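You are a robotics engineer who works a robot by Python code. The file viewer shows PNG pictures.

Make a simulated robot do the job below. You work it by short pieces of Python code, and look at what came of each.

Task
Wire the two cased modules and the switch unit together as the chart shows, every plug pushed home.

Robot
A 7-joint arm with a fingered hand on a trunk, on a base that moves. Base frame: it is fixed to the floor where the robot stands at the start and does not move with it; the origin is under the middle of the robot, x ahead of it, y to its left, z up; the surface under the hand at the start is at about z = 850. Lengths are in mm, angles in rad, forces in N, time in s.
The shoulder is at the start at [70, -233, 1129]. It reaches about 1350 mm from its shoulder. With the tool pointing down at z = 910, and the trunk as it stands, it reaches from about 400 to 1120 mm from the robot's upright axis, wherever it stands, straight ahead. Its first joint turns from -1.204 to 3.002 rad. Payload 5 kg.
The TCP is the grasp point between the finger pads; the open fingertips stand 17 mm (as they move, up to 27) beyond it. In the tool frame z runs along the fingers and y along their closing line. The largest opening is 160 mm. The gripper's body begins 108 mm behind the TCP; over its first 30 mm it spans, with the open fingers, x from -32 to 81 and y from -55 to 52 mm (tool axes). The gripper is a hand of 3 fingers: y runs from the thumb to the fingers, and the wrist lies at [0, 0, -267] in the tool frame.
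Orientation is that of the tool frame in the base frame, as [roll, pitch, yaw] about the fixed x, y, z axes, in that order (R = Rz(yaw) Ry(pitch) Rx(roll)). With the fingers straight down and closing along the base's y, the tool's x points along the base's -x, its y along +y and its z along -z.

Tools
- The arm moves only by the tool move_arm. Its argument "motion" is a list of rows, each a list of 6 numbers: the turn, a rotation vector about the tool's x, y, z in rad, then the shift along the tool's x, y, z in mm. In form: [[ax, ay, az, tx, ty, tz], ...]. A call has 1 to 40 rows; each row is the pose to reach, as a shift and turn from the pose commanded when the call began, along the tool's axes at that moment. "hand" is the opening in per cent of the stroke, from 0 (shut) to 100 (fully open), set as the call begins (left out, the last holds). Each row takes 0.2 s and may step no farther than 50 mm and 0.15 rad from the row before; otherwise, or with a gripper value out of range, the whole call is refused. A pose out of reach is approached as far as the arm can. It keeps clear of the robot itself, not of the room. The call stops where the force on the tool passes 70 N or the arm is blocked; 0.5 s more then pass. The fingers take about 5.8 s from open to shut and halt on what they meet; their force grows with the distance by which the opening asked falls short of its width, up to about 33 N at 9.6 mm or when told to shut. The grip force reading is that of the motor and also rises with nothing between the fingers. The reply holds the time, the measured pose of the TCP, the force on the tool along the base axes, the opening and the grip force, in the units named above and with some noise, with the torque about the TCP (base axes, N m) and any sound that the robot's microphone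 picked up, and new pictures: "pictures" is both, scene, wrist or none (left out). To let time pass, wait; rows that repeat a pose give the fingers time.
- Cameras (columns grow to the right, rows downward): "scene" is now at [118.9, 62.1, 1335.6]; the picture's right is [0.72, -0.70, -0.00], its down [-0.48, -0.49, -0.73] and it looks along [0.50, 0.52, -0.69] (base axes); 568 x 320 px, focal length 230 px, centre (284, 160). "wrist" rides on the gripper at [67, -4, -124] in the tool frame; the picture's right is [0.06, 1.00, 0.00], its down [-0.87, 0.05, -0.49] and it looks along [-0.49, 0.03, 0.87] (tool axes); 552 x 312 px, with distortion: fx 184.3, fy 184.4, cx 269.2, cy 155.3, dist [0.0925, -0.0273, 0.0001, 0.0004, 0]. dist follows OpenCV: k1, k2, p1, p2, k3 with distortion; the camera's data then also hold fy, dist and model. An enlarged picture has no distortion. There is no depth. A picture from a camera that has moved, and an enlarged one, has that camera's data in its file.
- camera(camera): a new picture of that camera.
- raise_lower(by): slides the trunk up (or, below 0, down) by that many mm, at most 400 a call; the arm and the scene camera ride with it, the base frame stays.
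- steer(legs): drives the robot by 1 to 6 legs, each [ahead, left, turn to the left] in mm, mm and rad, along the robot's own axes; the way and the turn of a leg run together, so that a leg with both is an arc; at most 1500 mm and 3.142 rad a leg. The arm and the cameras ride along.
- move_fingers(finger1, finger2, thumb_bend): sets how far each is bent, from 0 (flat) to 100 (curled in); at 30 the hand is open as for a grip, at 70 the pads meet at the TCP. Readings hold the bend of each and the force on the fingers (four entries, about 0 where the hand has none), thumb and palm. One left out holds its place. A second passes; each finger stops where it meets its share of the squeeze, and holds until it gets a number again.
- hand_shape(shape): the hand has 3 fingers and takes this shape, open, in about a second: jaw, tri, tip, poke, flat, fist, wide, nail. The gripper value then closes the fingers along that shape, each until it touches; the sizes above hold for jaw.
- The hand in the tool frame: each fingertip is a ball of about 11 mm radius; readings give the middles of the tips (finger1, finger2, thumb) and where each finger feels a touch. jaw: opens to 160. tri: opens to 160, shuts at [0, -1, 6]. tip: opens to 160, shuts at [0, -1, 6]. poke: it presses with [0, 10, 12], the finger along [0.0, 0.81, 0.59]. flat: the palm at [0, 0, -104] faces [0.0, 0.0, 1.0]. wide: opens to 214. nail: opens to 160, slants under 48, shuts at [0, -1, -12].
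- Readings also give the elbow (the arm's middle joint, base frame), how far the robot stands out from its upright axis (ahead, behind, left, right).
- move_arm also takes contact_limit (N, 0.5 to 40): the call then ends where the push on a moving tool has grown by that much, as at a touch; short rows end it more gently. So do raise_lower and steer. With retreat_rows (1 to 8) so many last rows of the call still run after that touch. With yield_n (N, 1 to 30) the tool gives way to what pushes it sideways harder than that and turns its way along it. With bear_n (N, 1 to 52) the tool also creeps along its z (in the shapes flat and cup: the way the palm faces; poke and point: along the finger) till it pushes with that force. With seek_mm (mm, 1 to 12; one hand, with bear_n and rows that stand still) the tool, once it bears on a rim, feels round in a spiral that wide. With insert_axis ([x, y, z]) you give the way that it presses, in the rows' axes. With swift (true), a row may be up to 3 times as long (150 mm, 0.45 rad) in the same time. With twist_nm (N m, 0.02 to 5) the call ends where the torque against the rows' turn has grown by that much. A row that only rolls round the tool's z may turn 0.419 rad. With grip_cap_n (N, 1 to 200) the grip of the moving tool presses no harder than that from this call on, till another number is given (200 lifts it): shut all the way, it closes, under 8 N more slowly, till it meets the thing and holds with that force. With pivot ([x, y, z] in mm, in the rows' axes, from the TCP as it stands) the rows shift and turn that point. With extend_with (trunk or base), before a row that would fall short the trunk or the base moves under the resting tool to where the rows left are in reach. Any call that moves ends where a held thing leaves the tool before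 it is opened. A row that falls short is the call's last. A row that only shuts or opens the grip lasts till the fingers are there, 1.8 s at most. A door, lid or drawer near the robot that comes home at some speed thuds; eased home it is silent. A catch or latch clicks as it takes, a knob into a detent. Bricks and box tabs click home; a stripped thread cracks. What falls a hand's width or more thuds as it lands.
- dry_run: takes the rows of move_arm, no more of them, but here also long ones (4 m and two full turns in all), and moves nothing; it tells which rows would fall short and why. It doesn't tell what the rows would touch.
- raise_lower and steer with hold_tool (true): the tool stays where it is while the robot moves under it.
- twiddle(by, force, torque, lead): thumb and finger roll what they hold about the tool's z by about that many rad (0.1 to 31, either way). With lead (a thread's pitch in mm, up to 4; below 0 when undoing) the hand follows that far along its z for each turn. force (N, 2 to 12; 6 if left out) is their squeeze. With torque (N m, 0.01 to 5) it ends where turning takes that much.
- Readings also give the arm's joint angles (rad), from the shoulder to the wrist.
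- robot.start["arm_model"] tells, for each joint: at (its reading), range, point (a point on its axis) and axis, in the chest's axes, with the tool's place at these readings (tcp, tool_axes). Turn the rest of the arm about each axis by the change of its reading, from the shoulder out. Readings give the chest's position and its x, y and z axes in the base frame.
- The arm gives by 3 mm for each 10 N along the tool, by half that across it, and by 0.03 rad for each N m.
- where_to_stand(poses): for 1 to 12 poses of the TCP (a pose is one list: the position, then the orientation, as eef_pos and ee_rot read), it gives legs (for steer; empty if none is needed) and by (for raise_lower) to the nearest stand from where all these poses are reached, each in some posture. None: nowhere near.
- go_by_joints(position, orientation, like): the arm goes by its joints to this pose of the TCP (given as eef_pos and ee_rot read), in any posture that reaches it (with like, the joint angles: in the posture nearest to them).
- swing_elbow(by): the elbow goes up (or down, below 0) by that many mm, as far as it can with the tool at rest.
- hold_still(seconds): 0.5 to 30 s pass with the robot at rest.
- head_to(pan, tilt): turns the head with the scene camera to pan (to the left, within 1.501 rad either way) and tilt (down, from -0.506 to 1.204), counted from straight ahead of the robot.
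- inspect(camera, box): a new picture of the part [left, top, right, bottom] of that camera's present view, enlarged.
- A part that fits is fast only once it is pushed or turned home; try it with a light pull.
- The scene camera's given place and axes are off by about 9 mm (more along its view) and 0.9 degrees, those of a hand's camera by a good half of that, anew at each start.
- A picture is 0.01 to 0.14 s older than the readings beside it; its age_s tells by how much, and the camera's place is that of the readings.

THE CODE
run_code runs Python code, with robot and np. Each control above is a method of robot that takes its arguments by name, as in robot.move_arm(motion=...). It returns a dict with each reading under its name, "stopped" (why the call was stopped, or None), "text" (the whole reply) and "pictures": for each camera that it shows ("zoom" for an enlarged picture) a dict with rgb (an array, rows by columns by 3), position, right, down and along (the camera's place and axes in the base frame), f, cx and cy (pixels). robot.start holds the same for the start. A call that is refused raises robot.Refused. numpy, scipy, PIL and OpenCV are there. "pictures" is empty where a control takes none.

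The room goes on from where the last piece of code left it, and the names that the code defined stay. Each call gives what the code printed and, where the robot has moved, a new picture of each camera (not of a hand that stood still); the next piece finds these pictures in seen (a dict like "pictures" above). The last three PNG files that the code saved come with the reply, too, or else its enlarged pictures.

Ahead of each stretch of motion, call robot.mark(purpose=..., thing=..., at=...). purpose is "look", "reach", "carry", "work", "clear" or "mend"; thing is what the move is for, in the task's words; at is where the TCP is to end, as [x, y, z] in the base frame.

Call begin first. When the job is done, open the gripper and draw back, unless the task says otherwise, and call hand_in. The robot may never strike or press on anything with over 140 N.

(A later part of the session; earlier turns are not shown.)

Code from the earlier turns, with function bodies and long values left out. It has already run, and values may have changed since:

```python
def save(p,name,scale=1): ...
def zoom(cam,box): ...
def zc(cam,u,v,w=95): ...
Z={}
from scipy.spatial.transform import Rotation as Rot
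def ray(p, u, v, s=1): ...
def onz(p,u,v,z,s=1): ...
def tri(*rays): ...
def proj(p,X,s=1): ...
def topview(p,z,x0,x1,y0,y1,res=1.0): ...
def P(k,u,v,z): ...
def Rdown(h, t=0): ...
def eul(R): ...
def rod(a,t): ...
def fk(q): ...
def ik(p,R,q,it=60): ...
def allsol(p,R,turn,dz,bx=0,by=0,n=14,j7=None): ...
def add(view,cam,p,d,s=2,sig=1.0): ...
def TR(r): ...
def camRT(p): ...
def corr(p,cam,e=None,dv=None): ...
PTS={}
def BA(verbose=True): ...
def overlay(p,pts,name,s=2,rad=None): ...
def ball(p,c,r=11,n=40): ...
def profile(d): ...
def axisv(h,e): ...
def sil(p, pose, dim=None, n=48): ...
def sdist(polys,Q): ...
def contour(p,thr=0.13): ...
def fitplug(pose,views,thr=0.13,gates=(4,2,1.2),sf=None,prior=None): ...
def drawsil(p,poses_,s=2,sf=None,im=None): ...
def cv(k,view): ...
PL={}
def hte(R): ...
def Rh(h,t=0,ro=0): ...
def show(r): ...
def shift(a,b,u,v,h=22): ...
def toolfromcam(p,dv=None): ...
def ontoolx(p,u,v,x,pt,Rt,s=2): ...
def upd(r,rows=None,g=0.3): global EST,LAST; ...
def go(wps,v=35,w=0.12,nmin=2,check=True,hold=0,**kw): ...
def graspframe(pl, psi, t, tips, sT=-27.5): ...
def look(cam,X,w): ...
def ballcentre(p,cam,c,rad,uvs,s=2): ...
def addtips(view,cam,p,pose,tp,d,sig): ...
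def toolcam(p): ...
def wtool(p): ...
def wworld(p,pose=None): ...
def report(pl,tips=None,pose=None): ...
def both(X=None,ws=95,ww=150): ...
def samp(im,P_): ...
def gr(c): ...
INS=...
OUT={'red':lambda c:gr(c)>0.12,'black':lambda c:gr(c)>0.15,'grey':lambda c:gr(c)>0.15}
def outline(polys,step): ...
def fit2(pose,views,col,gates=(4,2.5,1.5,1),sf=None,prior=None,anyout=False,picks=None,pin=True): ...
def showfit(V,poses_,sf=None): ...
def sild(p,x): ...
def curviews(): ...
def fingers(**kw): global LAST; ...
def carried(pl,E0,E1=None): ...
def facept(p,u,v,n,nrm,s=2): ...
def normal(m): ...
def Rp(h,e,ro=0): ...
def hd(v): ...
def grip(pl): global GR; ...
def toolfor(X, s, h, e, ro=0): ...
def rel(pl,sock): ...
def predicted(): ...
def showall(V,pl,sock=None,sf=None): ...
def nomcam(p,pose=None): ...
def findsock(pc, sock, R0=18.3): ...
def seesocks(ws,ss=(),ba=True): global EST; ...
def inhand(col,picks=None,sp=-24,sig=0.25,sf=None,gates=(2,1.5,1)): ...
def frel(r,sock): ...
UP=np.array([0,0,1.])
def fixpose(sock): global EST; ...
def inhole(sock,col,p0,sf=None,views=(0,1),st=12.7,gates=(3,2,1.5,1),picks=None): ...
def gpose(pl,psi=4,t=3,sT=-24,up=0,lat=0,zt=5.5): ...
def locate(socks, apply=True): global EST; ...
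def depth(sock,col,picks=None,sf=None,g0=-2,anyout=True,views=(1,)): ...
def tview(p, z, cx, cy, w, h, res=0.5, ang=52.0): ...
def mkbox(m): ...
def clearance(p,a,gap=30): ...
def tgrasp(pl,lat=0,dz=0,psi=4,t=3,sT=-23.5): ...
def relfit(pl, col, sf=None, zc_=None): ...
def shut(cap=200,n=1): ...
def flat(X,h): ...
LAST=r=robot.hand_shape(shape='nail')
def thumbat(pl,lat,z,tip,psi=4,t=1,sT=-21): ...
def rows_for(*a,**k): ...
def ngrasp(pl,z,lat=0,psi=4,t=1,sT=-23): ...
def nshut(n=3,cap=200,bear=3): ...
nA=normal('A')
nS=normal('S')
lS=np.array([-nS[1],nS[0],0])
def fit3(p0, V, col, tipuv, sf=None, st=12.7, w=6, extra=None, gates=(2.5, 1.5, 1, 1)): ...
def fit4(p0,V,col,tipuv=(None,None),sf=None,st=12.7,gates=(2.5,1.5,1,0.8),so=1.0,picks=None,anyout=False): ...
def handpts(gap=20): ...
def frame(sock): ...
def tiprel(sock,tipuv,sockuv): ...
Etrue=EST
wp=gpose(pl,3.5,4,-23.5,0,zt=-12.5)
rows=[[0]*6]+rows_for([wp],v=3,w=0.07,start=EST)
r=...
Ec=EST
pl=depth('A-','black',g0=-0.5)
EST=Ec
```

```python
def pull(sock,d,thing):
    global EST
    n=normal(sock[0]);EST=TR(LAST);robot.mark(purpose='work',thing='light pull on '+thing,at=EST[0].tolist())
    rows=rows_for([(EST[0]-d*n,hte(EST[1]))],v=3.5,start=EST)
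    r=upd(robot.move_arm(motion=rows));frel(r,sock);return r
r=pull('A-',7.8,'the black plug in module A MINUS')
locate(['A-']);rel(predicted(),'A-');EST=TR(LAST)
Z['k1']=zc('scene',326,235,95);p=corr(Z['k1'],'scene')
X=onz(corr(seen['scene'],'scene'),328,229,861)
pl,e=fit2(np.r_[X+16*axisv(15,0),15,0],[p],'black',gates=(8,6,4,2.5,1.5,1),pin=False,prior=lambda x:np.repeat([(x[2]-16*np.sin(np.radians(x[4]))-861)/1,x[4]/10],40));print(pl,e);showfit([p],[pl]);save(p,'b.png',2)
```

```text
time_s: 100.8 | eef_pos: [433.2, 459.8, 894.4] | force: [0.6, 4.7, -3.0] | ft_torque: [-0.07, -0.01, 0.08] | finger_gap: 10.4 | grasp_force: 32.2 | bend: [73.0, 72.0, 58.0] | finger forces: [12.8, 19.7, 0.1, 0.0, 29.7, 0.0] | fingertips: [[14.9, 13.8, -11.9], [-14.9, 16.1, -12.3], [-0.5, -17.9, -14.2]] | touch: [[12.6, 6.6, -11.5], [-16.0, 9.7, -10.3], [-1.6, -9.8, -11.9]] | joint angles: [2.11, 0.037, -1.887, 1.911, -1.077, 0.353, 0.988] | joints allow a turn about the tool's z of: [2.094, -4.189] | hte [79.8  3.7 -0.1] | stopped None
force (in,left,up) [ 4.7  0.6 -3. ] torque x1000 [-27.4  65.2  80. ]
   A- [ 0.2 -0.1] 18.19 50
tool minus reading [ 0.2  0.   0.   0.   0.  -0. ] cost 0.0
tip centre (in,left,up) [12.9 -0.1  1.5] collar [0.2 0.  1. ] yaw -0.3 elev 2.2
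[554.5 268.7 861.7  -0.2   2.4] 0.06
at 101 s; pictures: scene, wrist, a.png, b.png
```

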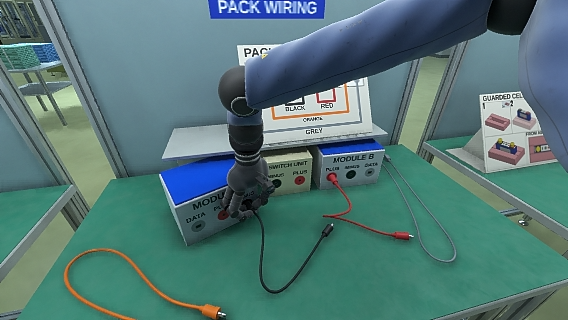

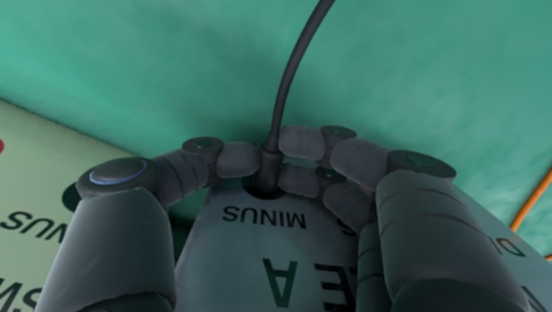

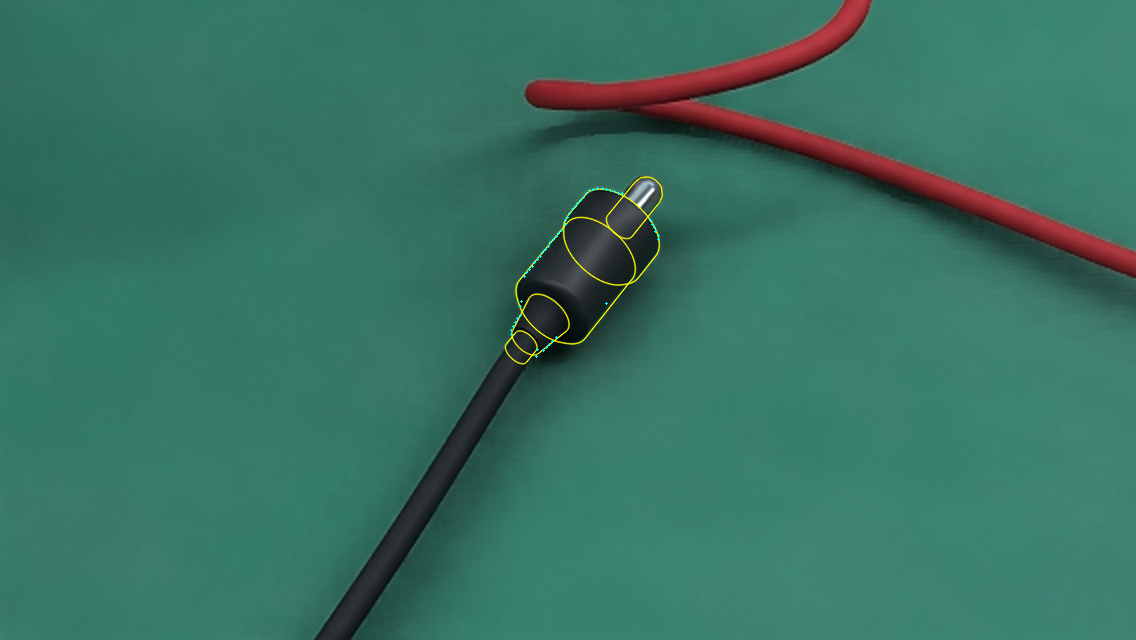

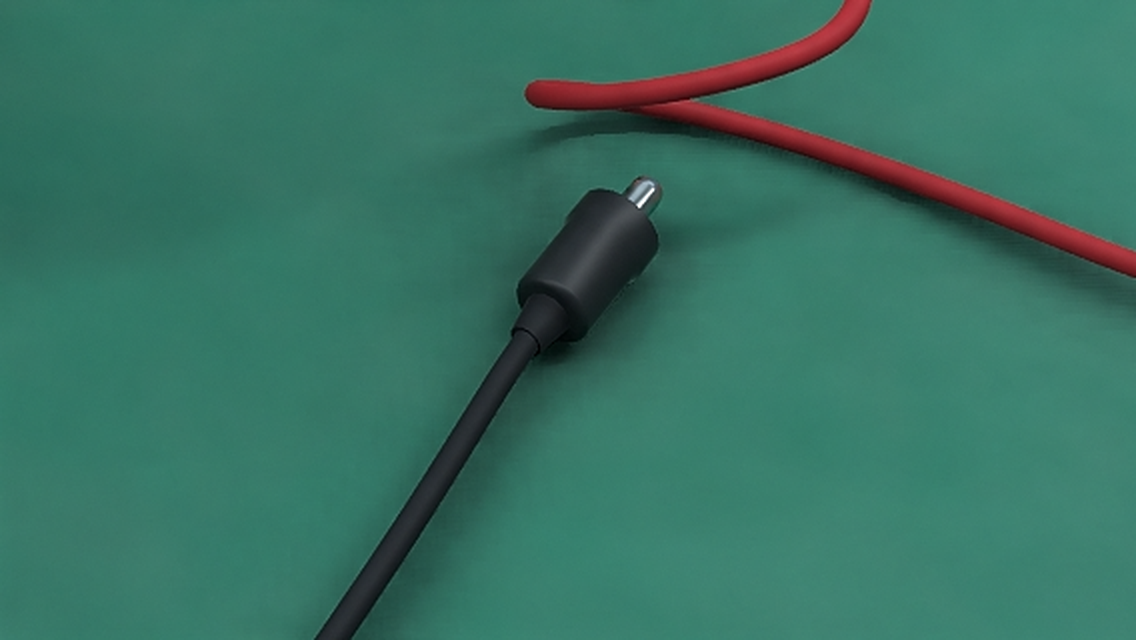

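```python
PL['k1']=pl
def release(sock,thing,hand=20):
    n=normal(sock[0]);a0=hte(EST[1]);e=EST[0]-18*n+32*UP
    robot.mark(purpose='clear',thing=thing,at=e.tolist())
    rows=[[0]*6]*2+rows_for([(EST[0]-6*n+12*UP,a0),(e,a0)],v=16,start=EST)
    return upd(robot.move_arm(motion=rows,hand=hand),rows,1)
release('A-','black plug in module A MINUS')
g=ngrasp(pl,877,t=5)
robot.mark(purpose='reach',thing='black lead, second plug',at=[g[0][0],g[0][1],850])
r=go([(np.array([440,360,930.]),[48,4,0]),(g[0]+[-18,8,25],g[1]+[8,0,0]),g],v=22)
both(pl[:3]-15*axisv(pl[3],0)+5*UP,95,170);V=curviews()
OUT['black']=lambda c:(gr(c)>0.15)&(c.mean(-1)>12)
INS['black']=lambda c:(gr(c)<0.22)&(c.mean(-1)<100)
pl=fit4(pl,V,'black');pl=relfit(pl,'black',zc_=861)
```

```text
time_s: 103.1 | eef_pos: [428.2, 440.2, 926.2] | force: [1.0, -0.6, -0.6] | ft_torque: [-0.01, -0.02, -0.03] | finger_gap: 31.9 | grasp_force: 0.0 | bend: [67.0, 67.0, 52.0] | finger forces: [0.0, 0.0, 0.1, 0.0, 0.0, 0.0] | fingertips: [[14.5, 26.7, -12.4], [-15.2, 27.1, -12.4], [0.2, -27.9, -13.4]] | joint angles: [2.155, 0.072, -1.859, 1.951, -1.089, 0.393, 1.007] | joints allow a turn about the tool's z of: [1.92, -4.189] | hte [79.6  3.8 -0. ] | stopped None
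time_s: 106.8 | eef_pos: [531.6, 268.2, 877.9] | force: [1.0, -0.3, 0.6] | ft_torque: [-0.01, 0.02, 0.01] | finger_gap: 31.9 | grasp_force: 0.1 | bend: [67.0, 67.0, 52.0] | finger forces: [0.0, 0.0, 0.1, 0.0, 0.0, 0.1] | fingertips: [[14.5, 26.7, -12.4], [-15.2, 27.1, -12.4], [0.2, -27.9, -13.4]] | joint angles: [2.089, 0.358, -1.922, 2.175, -1.229, 0.244, 2.197] | joints allow a turn about the tool's z of: [0.698, -5.236] | hte [ 3.8  4.7 -0.4] | stopped None
scene offset [0.3 1.4 0.4] 0.1
plug [558.  268.6 857.5  -1.3   5.5] psi 5.1 tips (s,lat,up) [[-41.3, 25.0, 34.9], [-11.7, 28.1, 34.6], [-22.2, -28.1, 35.6]]
plug [554.2 269.1 862.5   0.6   5.6] psi 3.2 tips (s,lat,up) [[-37.1, 26.0, 29.4], [-7.4, 28.0, 29.1], [-19.7, -27.7, 30.3]]
at 107 s; pictures: scene, wrist, a.png, b.png
```

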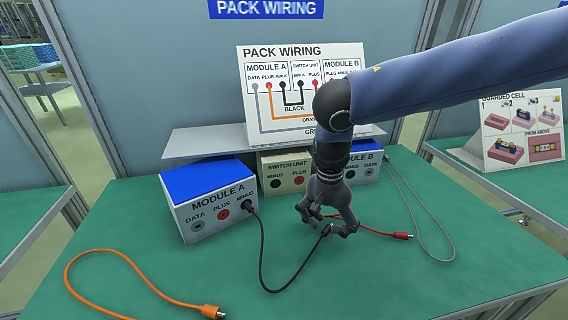

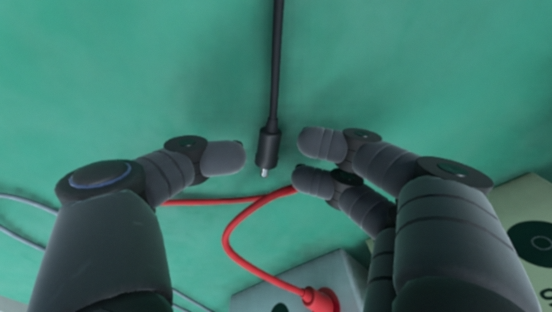

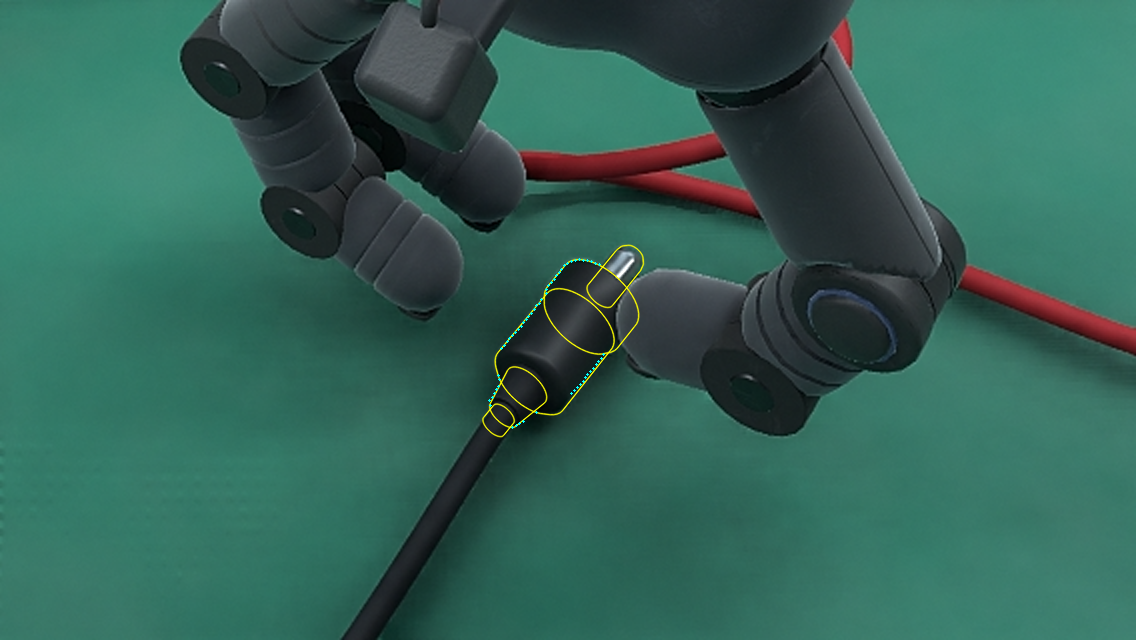

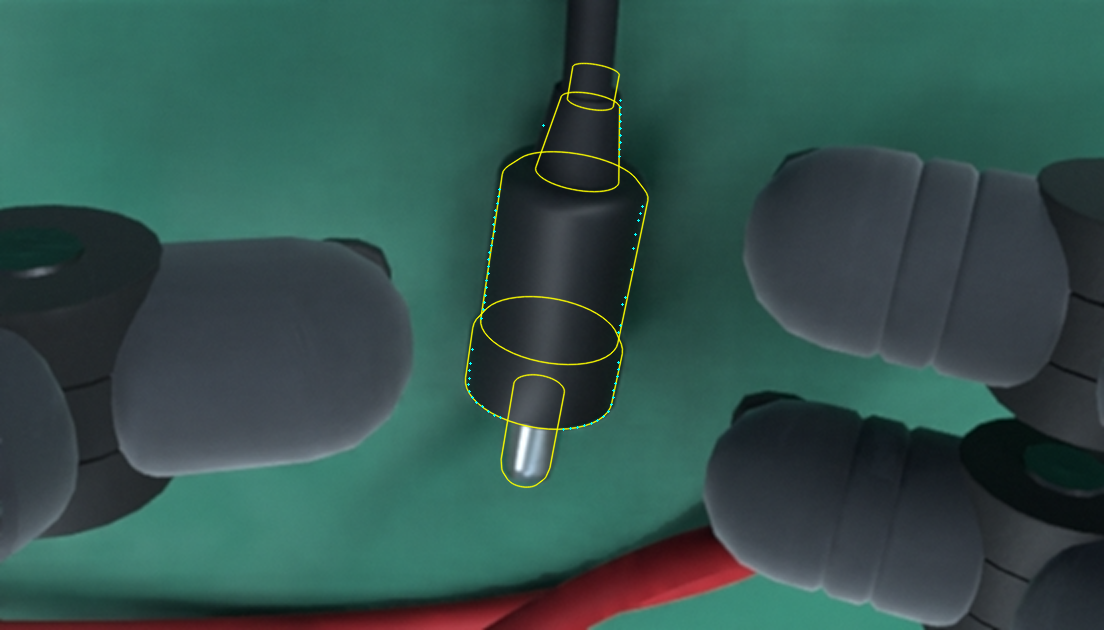

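```python
r=go([ngrasp(pl,850.5,t=6,sT=-23.5)],v=6,contact_limit=5)
r=nshut(n=1,bear=4)
both(EST[0]+EST[1]@[-8,0,-10],95,170);V=curviews()
```

```text
time_s: 108.6 | eef_pos: [531.1, 271.0, 851.2] | force: [-0.4, 0.6, 1.9] | ft_torque: [0.04, 0.02, 0.03] | finger_gap: 32.4 | grasp_force: 0.0 | bend: [67.0, 67.0, 52.0] | finger forces: [2.1, 0.0, 0.1, 0.0, 0.1, 0.1] | fingertips: [[14.5, 26.7, -12.4], [-15.2, 27.1, -12.4], [0.2, -27.9, -13.4]] | touch: [[19.6, 20.6, -2.0], -, -] | joint angles: [2.054, 0.34, -1.941, 2.183, -1.223, 0.175, 2.201] | joints allow a turn about the tool's z of: [0.698, -5.236] | hte [ 4.7  6.2 -0.4] | stopped None
time_s: 110.6 | eef_pos: [532.3, 270.5, 848.9] | force: [0.5, 0.6, 3.4] | ft_torque: [0.07, 0.0, -0.02] | finger_gap: 10.9 | grasp_force: 33.2 | bend: [73.0, 73.0, 58.0] | finger forces: [13.0, 15.8, 0.0, 0.0, 28.8, 0.0] | fingertips: [[14.7, 13.5, -12.8], [-15.0, 14.6, -11.8], [-0.1, -17.6, -14.2]] | touch: [[15.1, 7.3, -10.9], [-14.2, 7.8, -12.7], [-0.6, -9.9, -12.9]] | joint angles: [2.053, 0.342, -1.941, 2.185, -1.223, 0.173, 2.201] | joints allow a turn about the tool's z of: [0.698, -5.236] | hte [ 4.7  6.  -0.3] | stopped None
at 111 s; pictures: scene, wrist, a.png, b.png
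```

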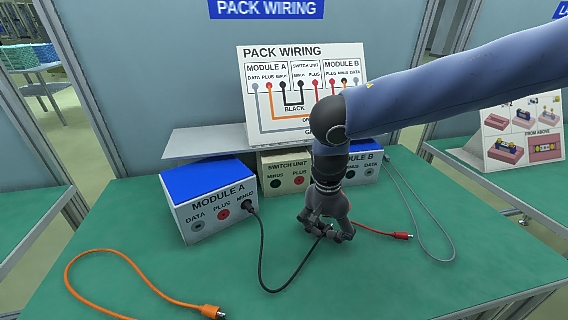

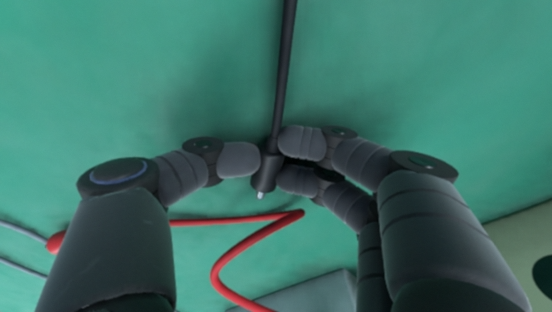

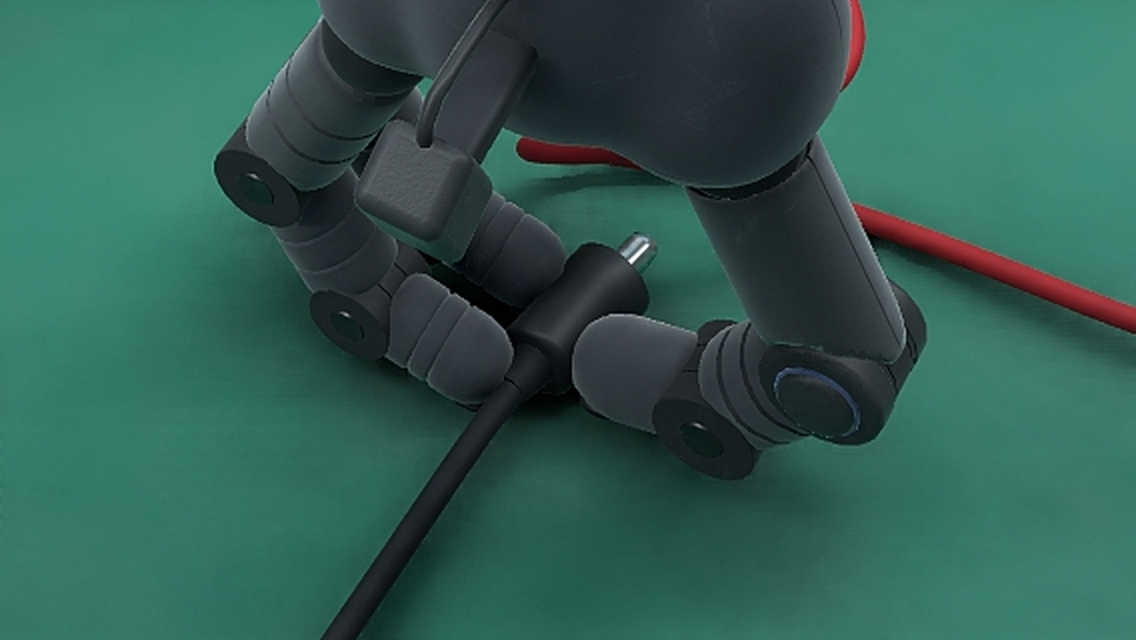

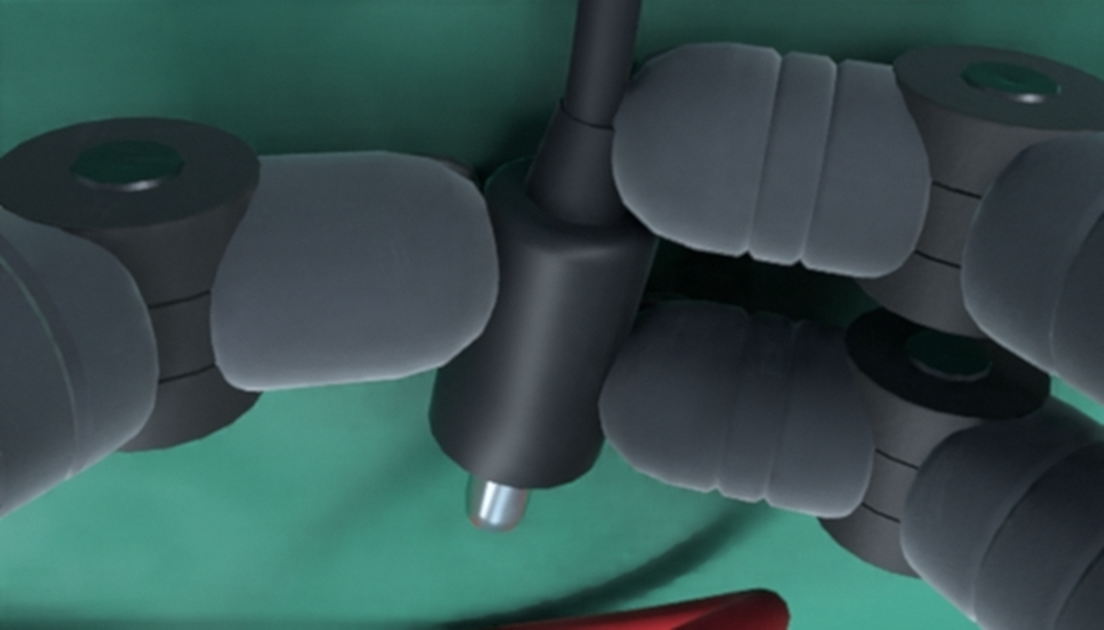

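```python
pl=fit4(np.r_[EST[0]+EST[1]@[-24,-4,-11],-4,2],V,'black',[(640,249),(497,503)]);grip(pl)
wp=toolfor(PTS['S-']-18*nS,12.7,hd(nS),1.5);print(wp,clearance(*wp,gap=15),clearance(*toolfor(PTS['S-'],0,hd(nS),1.5),gap=15))
robot.mark(purpose='carry',thing='black lead, second plug to switch unit MINUS',at=wp[0].tolist())
a0=hte(EST[1])
r=go([(EST[0]+[-3,0,20],a0),(np.array([512,315,900.]),[25,6,0]),(wp[0]-45*nS+2*UP,wp[1]-[4,0,0]),wp],v=16,w=0.1)
both(PTS['S-']-32*nS,95,170);V=curviews()
```

```text
scene offset [-0.2  0.3 -0.2] 0.05
plug [556.5 269.1 859.7  -2.7   2.1] psi 7.3 tips (s,lat,up) [[-41.7, 11.7, 1.9], [-12.4, 16.5, 2.9], [-23.2, -17.3, 4.4]]
(array([531.7, 435.8, 894.6]), array([59.8,  5.4, -0.2])) {'A': (np.float64(-8.6), [-15.0, 62.0, -62.0]), 'S': (np.float64(33.6), [-15.0, 18.0, -12.0])} {'A': (np.float64(-4.6), [15.0, 62.0, -62.0]), 'S': (np.float64(2.9), [-15.0, 18.0, -12.0])}
!! off by [-1.9 -3.6 -0.4]
time_s: 115.0 | eef_pos: [529.8, 432.2, 894.2] | force: [-9.6, -14.3, 1.6] | ft_torque: [0.86, -0.38, 1.17] | finger_gap: 10.3 | grasp_force: 33.2 | bend: [73.0, 73.0, 58.0] | finger forces: [11.6, 31.0, 0.1, 0.1, 27.0, 0.0] | fingertips: [[14.7, 13.5, -12.8], [-15.0, 14.6, -11.8], [-0.1, -17.6, -14.2]] | touch: [[14.9, 6.2, -12.6], [-14.1, 7.9, -10.6], [-1.7, -10.1, -11.9]] | joint angles: [2.082, 0.159, -1.925, 1.894, -1.112, 0.281, 1.143] | joints allow a turn about the tool's z of: [1.92, -4.363] | hte [62.1  7.  -0.3] | stopped None
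at 116 s; pictures: scene, wrist, a.png, b.png
```

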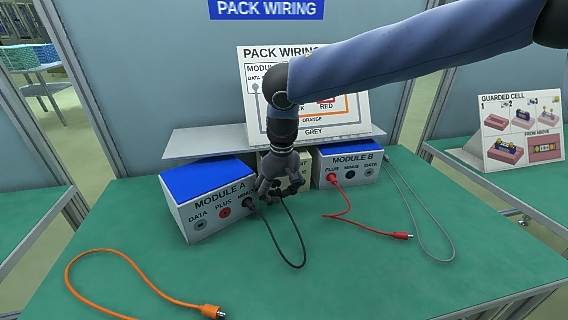

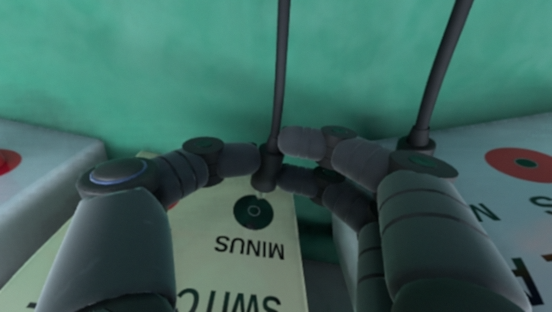

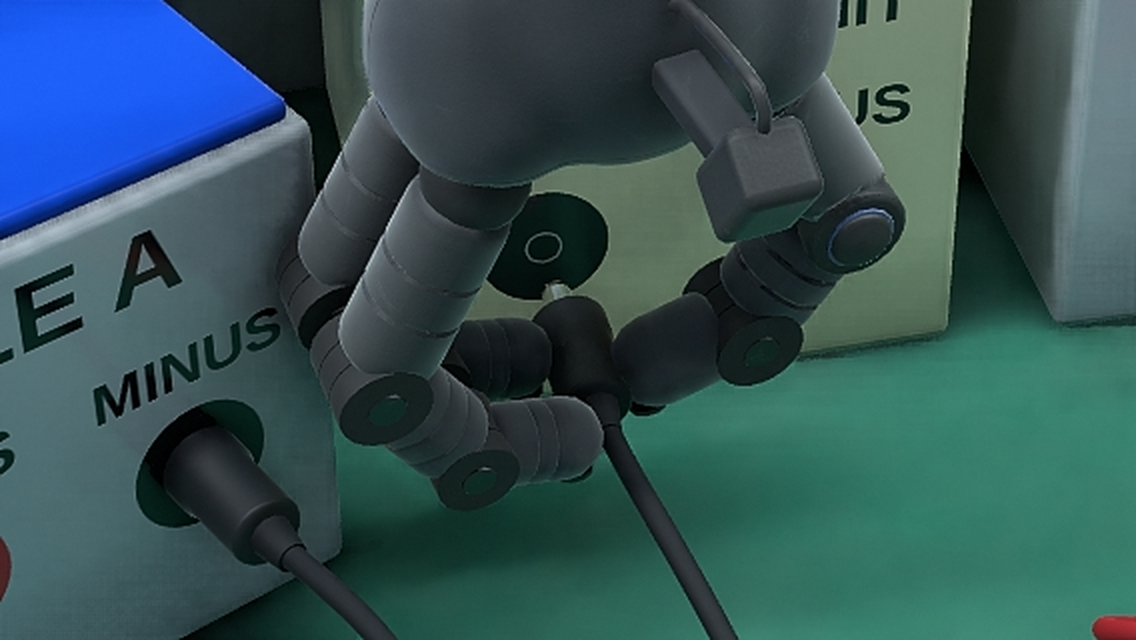

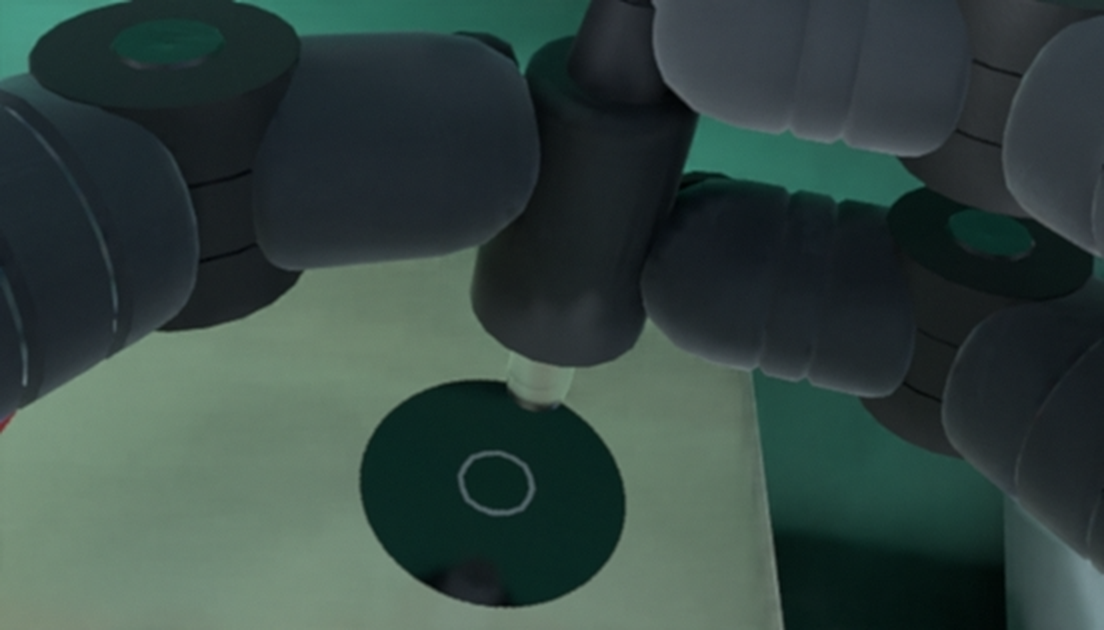

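```python
EST=(wp[0].copy(),Rh(*wp[1]))
wq=toolfor(PTS['S-']-27*nS-2*lS,12.7,hd(nS),1.5,3);wp=toolfor(PTS['S-']-22*nS,12.7,hd(nS),1.5,20)
print(wp,clearance(*wp,gap=15),clearance(*toolfor(PTS['S-'],0,hd(nS),1.5,20),gap=15))
assert min(v[0] for v in clearance(*wp,gap=15).values())>5
robot.mark(purpose='mend',thing='black plug: get the knuckle clear of module A',at=wp[0].tolist())
r=go([wq,wp],v=6,w=0.08)
both(PTS['S-']-32*nS,95,170);V=curviews()
Z['A4']=zc('scene',217,215,110);overlay(corr(Z['A4'],'scene'),[PTS[k] for k in('AD','A+','A-')],'c.png');
```

```text
(array([526.6, 434.7, 895.2]), array([58.1,  7.6, 19.8])) {'A': (np.float64(11.2), [-15.0, 62.0, -62.0]), 'S': (np.float64(31.8), [-15.0, -35.0, -124.0])} {'A': (np.float64(14.9), [15.0, 62.0, -62.0]), 'S': (np.float64(-1.2), [-15.0, -35.0, -124.0]), 'B': (np.float64(57.4), [0.0, -65.0, -60.0])}
time_s: 118.3 | eef_pos: [525.5, 434.5, 894.2] | force: [-0.9, -0.3, 0.1] | ft_torque: [0.01, -0.01, 0.02] | finger_gap: 10.3 | grasp_force: 33.2 | bend: [73.0, 73.0, 58.0] | finger forces: [11.4, 15.2, 0.1, 0.0, 27.3, 0.0] | fingertips: [[14.7, 13.5, -12.8], [-15.0, 14.6, -11.8], [-0.1, -17.6, -14.2]] | touch: [[15.9, 6.8, -12.3], [-13.2, 9.3, -11.1], [-1.7, -9.7, -11.6]] | joint angles: [1.962, 0.354, -1.854, 1.909, -0.935, 0.346, 1.115] | joints allow a turn about the tool's z of: [1.92, -4.363] | hte [57.8  7.5 19.8] | stopped None
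at 118 s; pictures: scene, wrist, a.png, b.png, c.png
```

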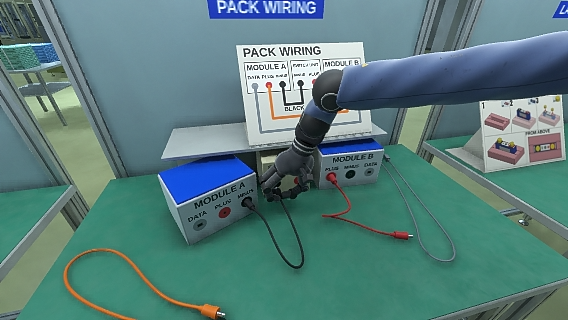

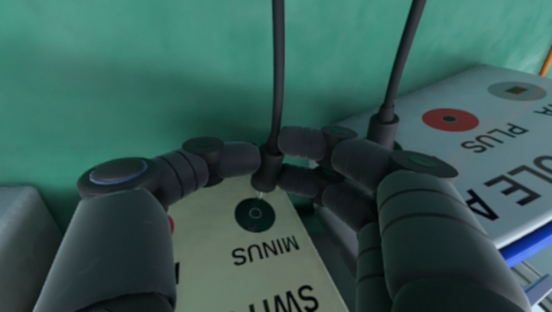

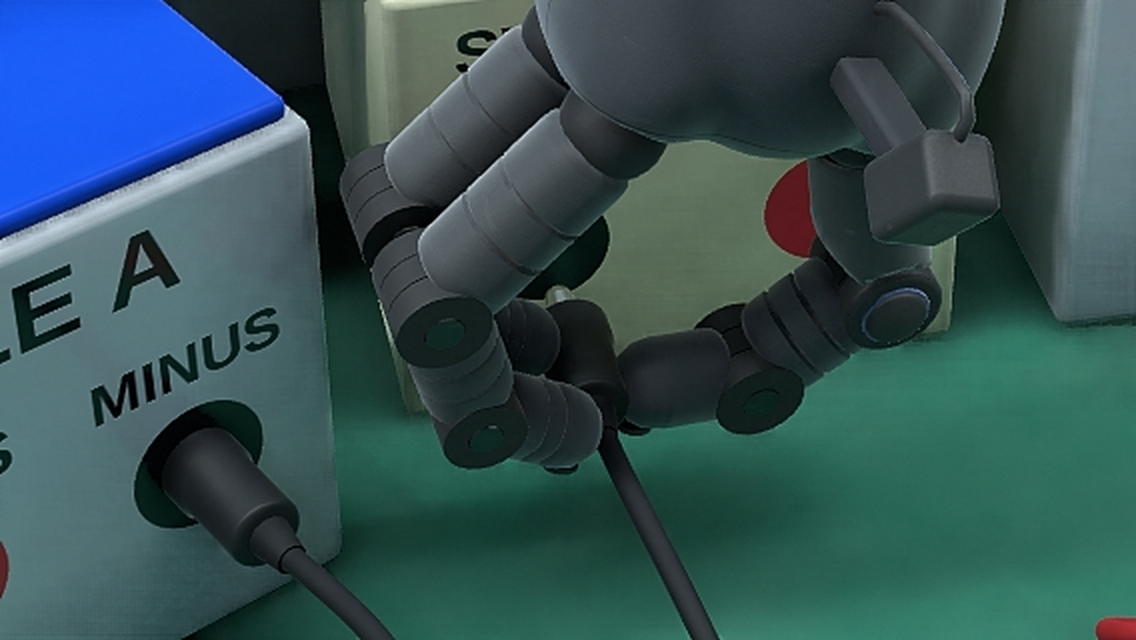

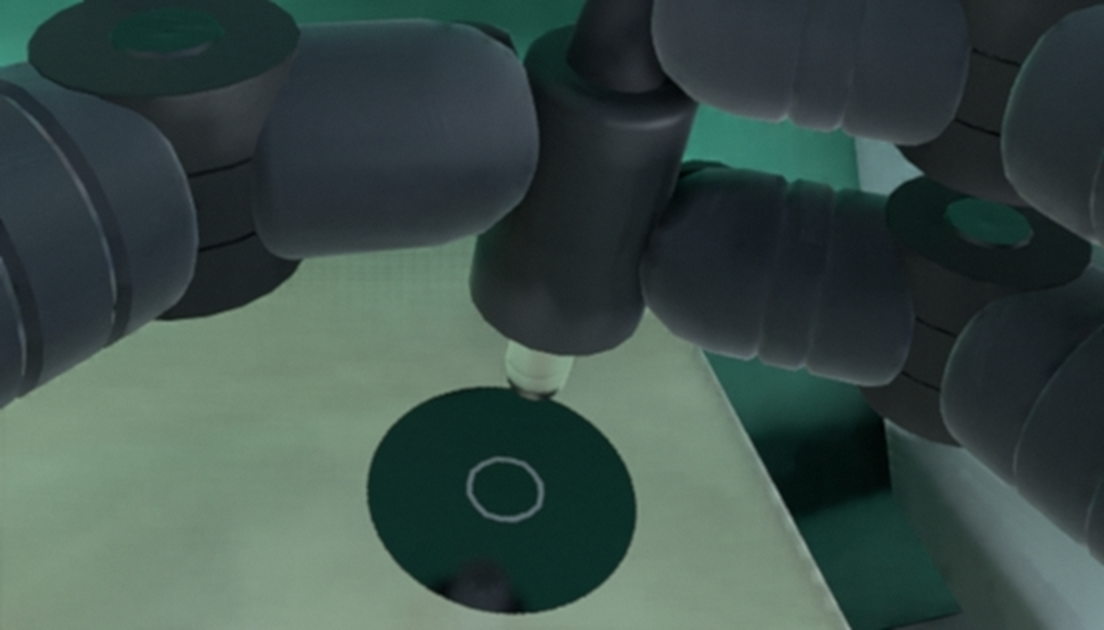

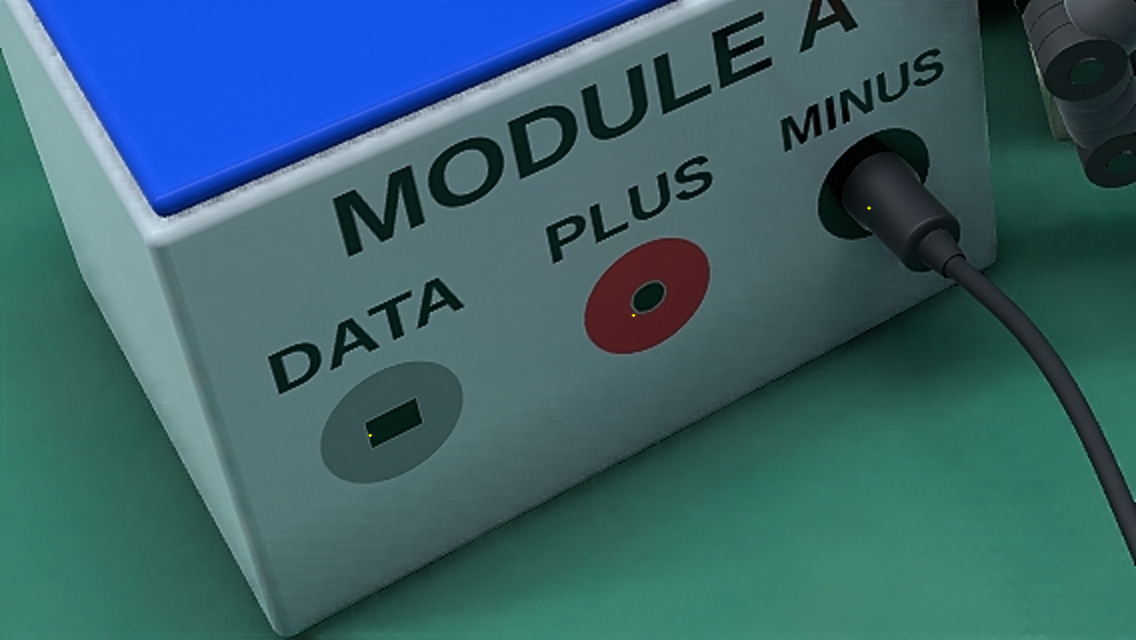

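```python
PTS0={k:v.copy() for k,v in PTS.items()};ZS=PTS['S-'][2]
pA=corr(Z['A4'],'scene');a_=onz(pA,394,422.5,ZS,2);b_=onz(pA,648.5,297,ZS,2);print(a_,b_,np.linalg.norm(a_-b_))
PTS['AD'],PTS['A+'],PTS['A-']=a_,b_,2*b_-a_
q=[onz(pA,*findsock(pA,k,18.0)[0],ZS) for k in('AD','A+','A-')];print(q,np.linalg.norm(q[0]-q[2]))
c=np.mean(q,0);u=(q[2]-q[0])/np.linalg.norm(q[2]-q[0]);PTS['AD'],PTS['A+'],PTS['A-']=c-70*u,c,c+70*u
nA=normal('A');lA=frame('A')[:,1];print('A moved',PTS['A+']-PTS0['A+'],hd(nA))
BOX={m:mkbox(m) for m in 'ASB'}
for ro in (10,14,18):
    print(ro,[clearance(*toolfor(PTS['S-']-d*nS,0,hd(nS),1.5,ro),gap=15)['A'][0] for d in (30,20,10,0)],clearance(*toolfor(PTS['S-'],0,hd(nS),1.5,ro),gap=30))
def go(wps,v=35,w=0.12,nmin=2,hold=0,margin=3,gap=None,**kw):
    rows=rows_for(wps,v,w,nmin,start=EST);rows+= [rows[-1]]*hold
    gap=gap or min(max(LAST['finger_gap'],15),48);worst=(99,)
    for i,x in enumerate(rows):
        for k,c in clearance(EST[0]+EST[1]@np.array(x[3:]),hte(EST[1]@Rot.from_rotvec(x[:3]).as_matrix()),gap).items():
            if c[0]<worst[0]:worst=(float(c[0]),k,i,c[1])
    print('least clearance',worst)
    if worst[0]<margin: raise Exception('too close')
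    d=robot.dry_run(motion=rows)
    if 'every row is in reach' not in d['text']: raise Exception(d['text'])
    return upd(robot.move_arm(motion=rows,**kw),rows)
Ec=EST;locate(['S-','A+','AD']);print('cmd-true',(Ec[0]-EST[0])@frame('S'))
pl=predicted()[:5];rel(pl,'S-');showall(curviews(),pl,'S-');Etrue=EST;EST=Ec
```

```text
[310.  515.7 905.4] [378.3 501.3 905.4] 69.7587995776892
[array([309.8, 515.9, 905.4]), array([378.4, 501.6, 905.4]), array([446.7, 487.3, 905.4])] 139.8664041591669
A moved [6.8 2.6 0. ] 78.21707651518221
10 [np.float64(-0.9), np.float64(-0.9), np.float64(3.4), np.float64(2.0)] {'A': (np.float64(-1.1), [15.0, 66.0, -62.0]), 'S': (np.float64(3.9), [-15.0, 25.0, -12.0]), 'B': (np.float64(59.1), [0.0, -69.0, -60.0])}
14 [np.float64(3.3), np.float64(3.2), np.float64(7.4), np.float64(6.2)] {'A': (np.float64(2.9), [15.0, 66.0, -62.0]), 'S': (np.float64(3.2), [-15.0, -35.0, -124.0]), 'B': (np.float64(56.7), [0.0, -69.0, -60.0])}
18 [np.float64(7.9), np.float64(7.8), np.float64(11.7), np.float64(10.7)] {'A': (np.float64(7.4), [15.0, 66.0, -62.0]), 'S': (np.float64(0.2), [-15.0, -35.0, -124.0]), 'B': (np.float64(54.7), [0.0, -69.0, -60.0])}
   S- [-0.4  0.1] 18.06 87
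   A+ [ 1.1 -0.2] 18.21 91
   AD [ 2.2 -0.3] 18.26 91
tool minus reading [ 0.4  0.8  0.4 -0.2 -2.4 -0.3] cost 0.9
cmd-true [-0.3 -0.7  0.4]
tip centre (in,left,up) [-21.9   0.8  -0.7] collar [-34.6   0.9  -1. ] yaw -0.3 elev 1.4
at 118 s; pictures: a.png, b.png
```

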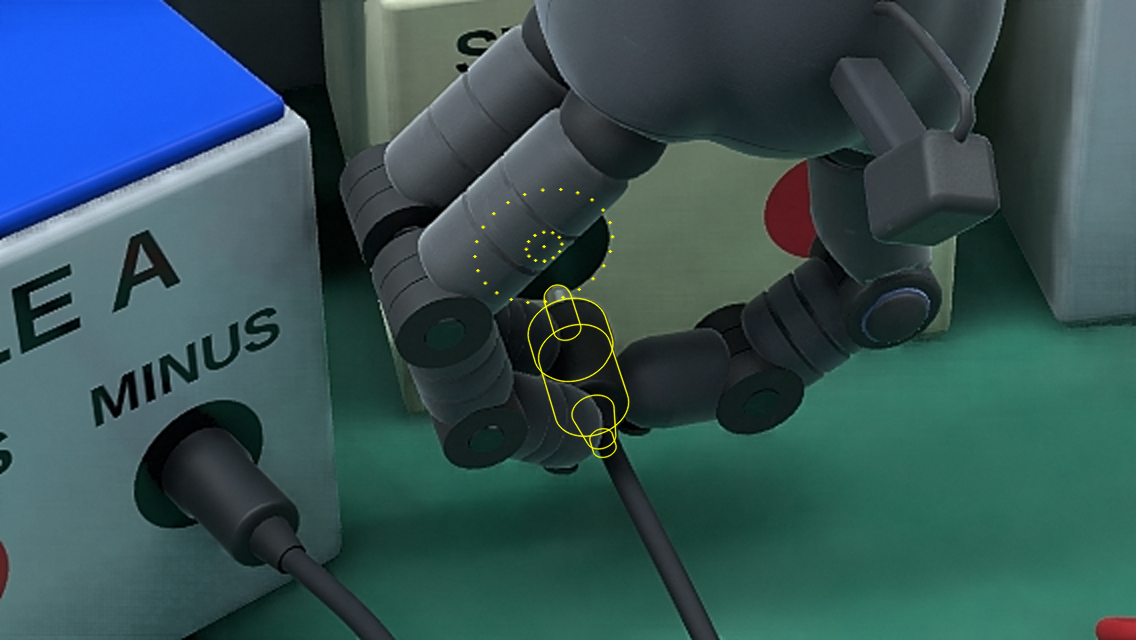

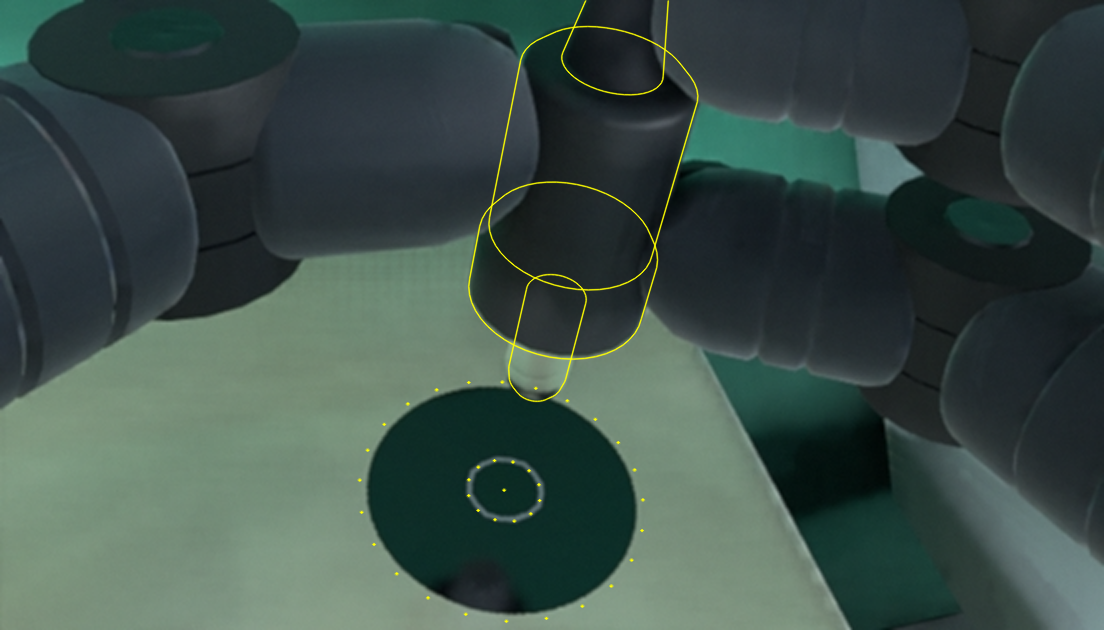

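```python
EST=Etrue
def insert(sock,thing,e=1.2,ro=0,off=(0,0),over=5.5,st=12.7,margin=-1.5):
    F=frame(sock);n=F[:,0];X=PTS[sock]+F[:,1]*off[0]+UP*off[1];h=hd(n)
    home=toolfor(X,0,h,e,ro);c=clearance(*home,gap=15);print('at home',c);assert min(v[0] for v in c.values())>margin
    robot.mark(purpose='work',thing='push home: '+thing,at=home[0].tolist())
    r=go([toolfor(X-7*n,st,h,e,ro),toolfor(X+5*n,st,h,e,ro)],v=3.5,w=0.05,contact_limit=10,margin=1);frel(r,sock)
    if r['stopped']:return r
    r=go([toolfor(X+over*n,0,h,e,ro)],v=3,contact_limit=32,margin=-9,hold=1);frel(r,sock);return r
r=insert('S-','black plug in switch unit MINUS',ro=16)
both(PTS['S-']-20*nS,95,170)
Ec=EST;locate(['S-','A+','AD']);rel(predicted(),'S-');showall(curviews(),predicted()[:5],'S-');EST=Ec
```

```text
at home {'A': (np.float64(8.4), [15.0, 62.0, -62.0]), 'S': (np.float64(1.3), [-15.0, -35.0, -124.0]), 'B': (np.float64(59.2), [0.0, -65.0, -60.0])}
least clearance (5.1, 'A', 4, [-15.0, 62.0, -62.0])
time_s: 121.0 | eef_pos: [542.1, 453.4, 894.2] | force: [-3.6, -3.6, 0.9] | ft_torque: [0.05, -0.05, 0.04] | finger_gap: 10.2 | grasp_force: 32.5 | bend: [73.0, 73.0, 58.0] | finger forces: [11.3, 16.5, 0.0, 0.1, 27.2, 0.0] | fingertips: [[14.7, 13.5, -12.8], [-15.0, 14.6, -11.8], [-0.1, -17.6, -14.2]] | touch: [[14.8, 6.2, -11.8], [-14.3, 8.4, -10.8], [-0.9, -10.2, -12.8]] | joint angles: [1.986, 0.291, -1.883, 1.838, -0.965, 0.365, 1.086] | joints allow a turn about the tool's z of: [1.92, -4.363] | hte [58.7  7.  16. ] | stopped None
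force (in,left,up) [-5.   0.7  0.9] torque x1000 [ -9.3 -70.1  40. ]
least clearance (-2.5, 'S', 7, [-15.0, 18.0, -12.0])
time_s: 123.0 | eef_pos: [549.4, 463.3, 895.3] | force: [-10.8, -11.8, 1.9] | ft_torque: [0.14, -0.08, -0.02] | finger_gap: 10.2 | grasp_force: 32.7 | bend: [73.0, 73.0, 58.0] | finger forces: [12.7, 17.0, 0.0, 0.0, 27.7, 0.1] | fingertips: [[14.7, 13.5, -12.8], [-15.2, 16.4, -12.2], [-0.1, -17.6, -14.2]] | touch: [[15.4, 6.7, -11.2], [-14.5, 7.8, -10.9], [-0.8, -9.6, -11.6]] | joint angles: [1.981, 0.279, -1.887, 1.808, -0.969, 0.372, 1.068] | joints allow a turn about the tool's z of: [2.094, -4.363] | heard: snap | hte [58.7  7.2 16. ] | stopped None
force (in,left,up) [-15.9   1.4   1.9] torque x1000 [  21.6 -159.8  -20. ]
   S- [-0.9  3.4] 17.63 43
   A+ [-1.1  0.6] 18.15 8
   AD [-10.6   4.9] 17.92 24
tool minus reading [ 0.1 -0.4 -0.4 -0.   0.1 -0.1] cost 0.2
tip centre (in,left,up) [14.4 -0.3 -0.2] collar [ 1.7 -0.3 -0.5] yaw 0.2 elev 1.4
at 123 s; pictures: scene, wrist, a.png, b.png
```

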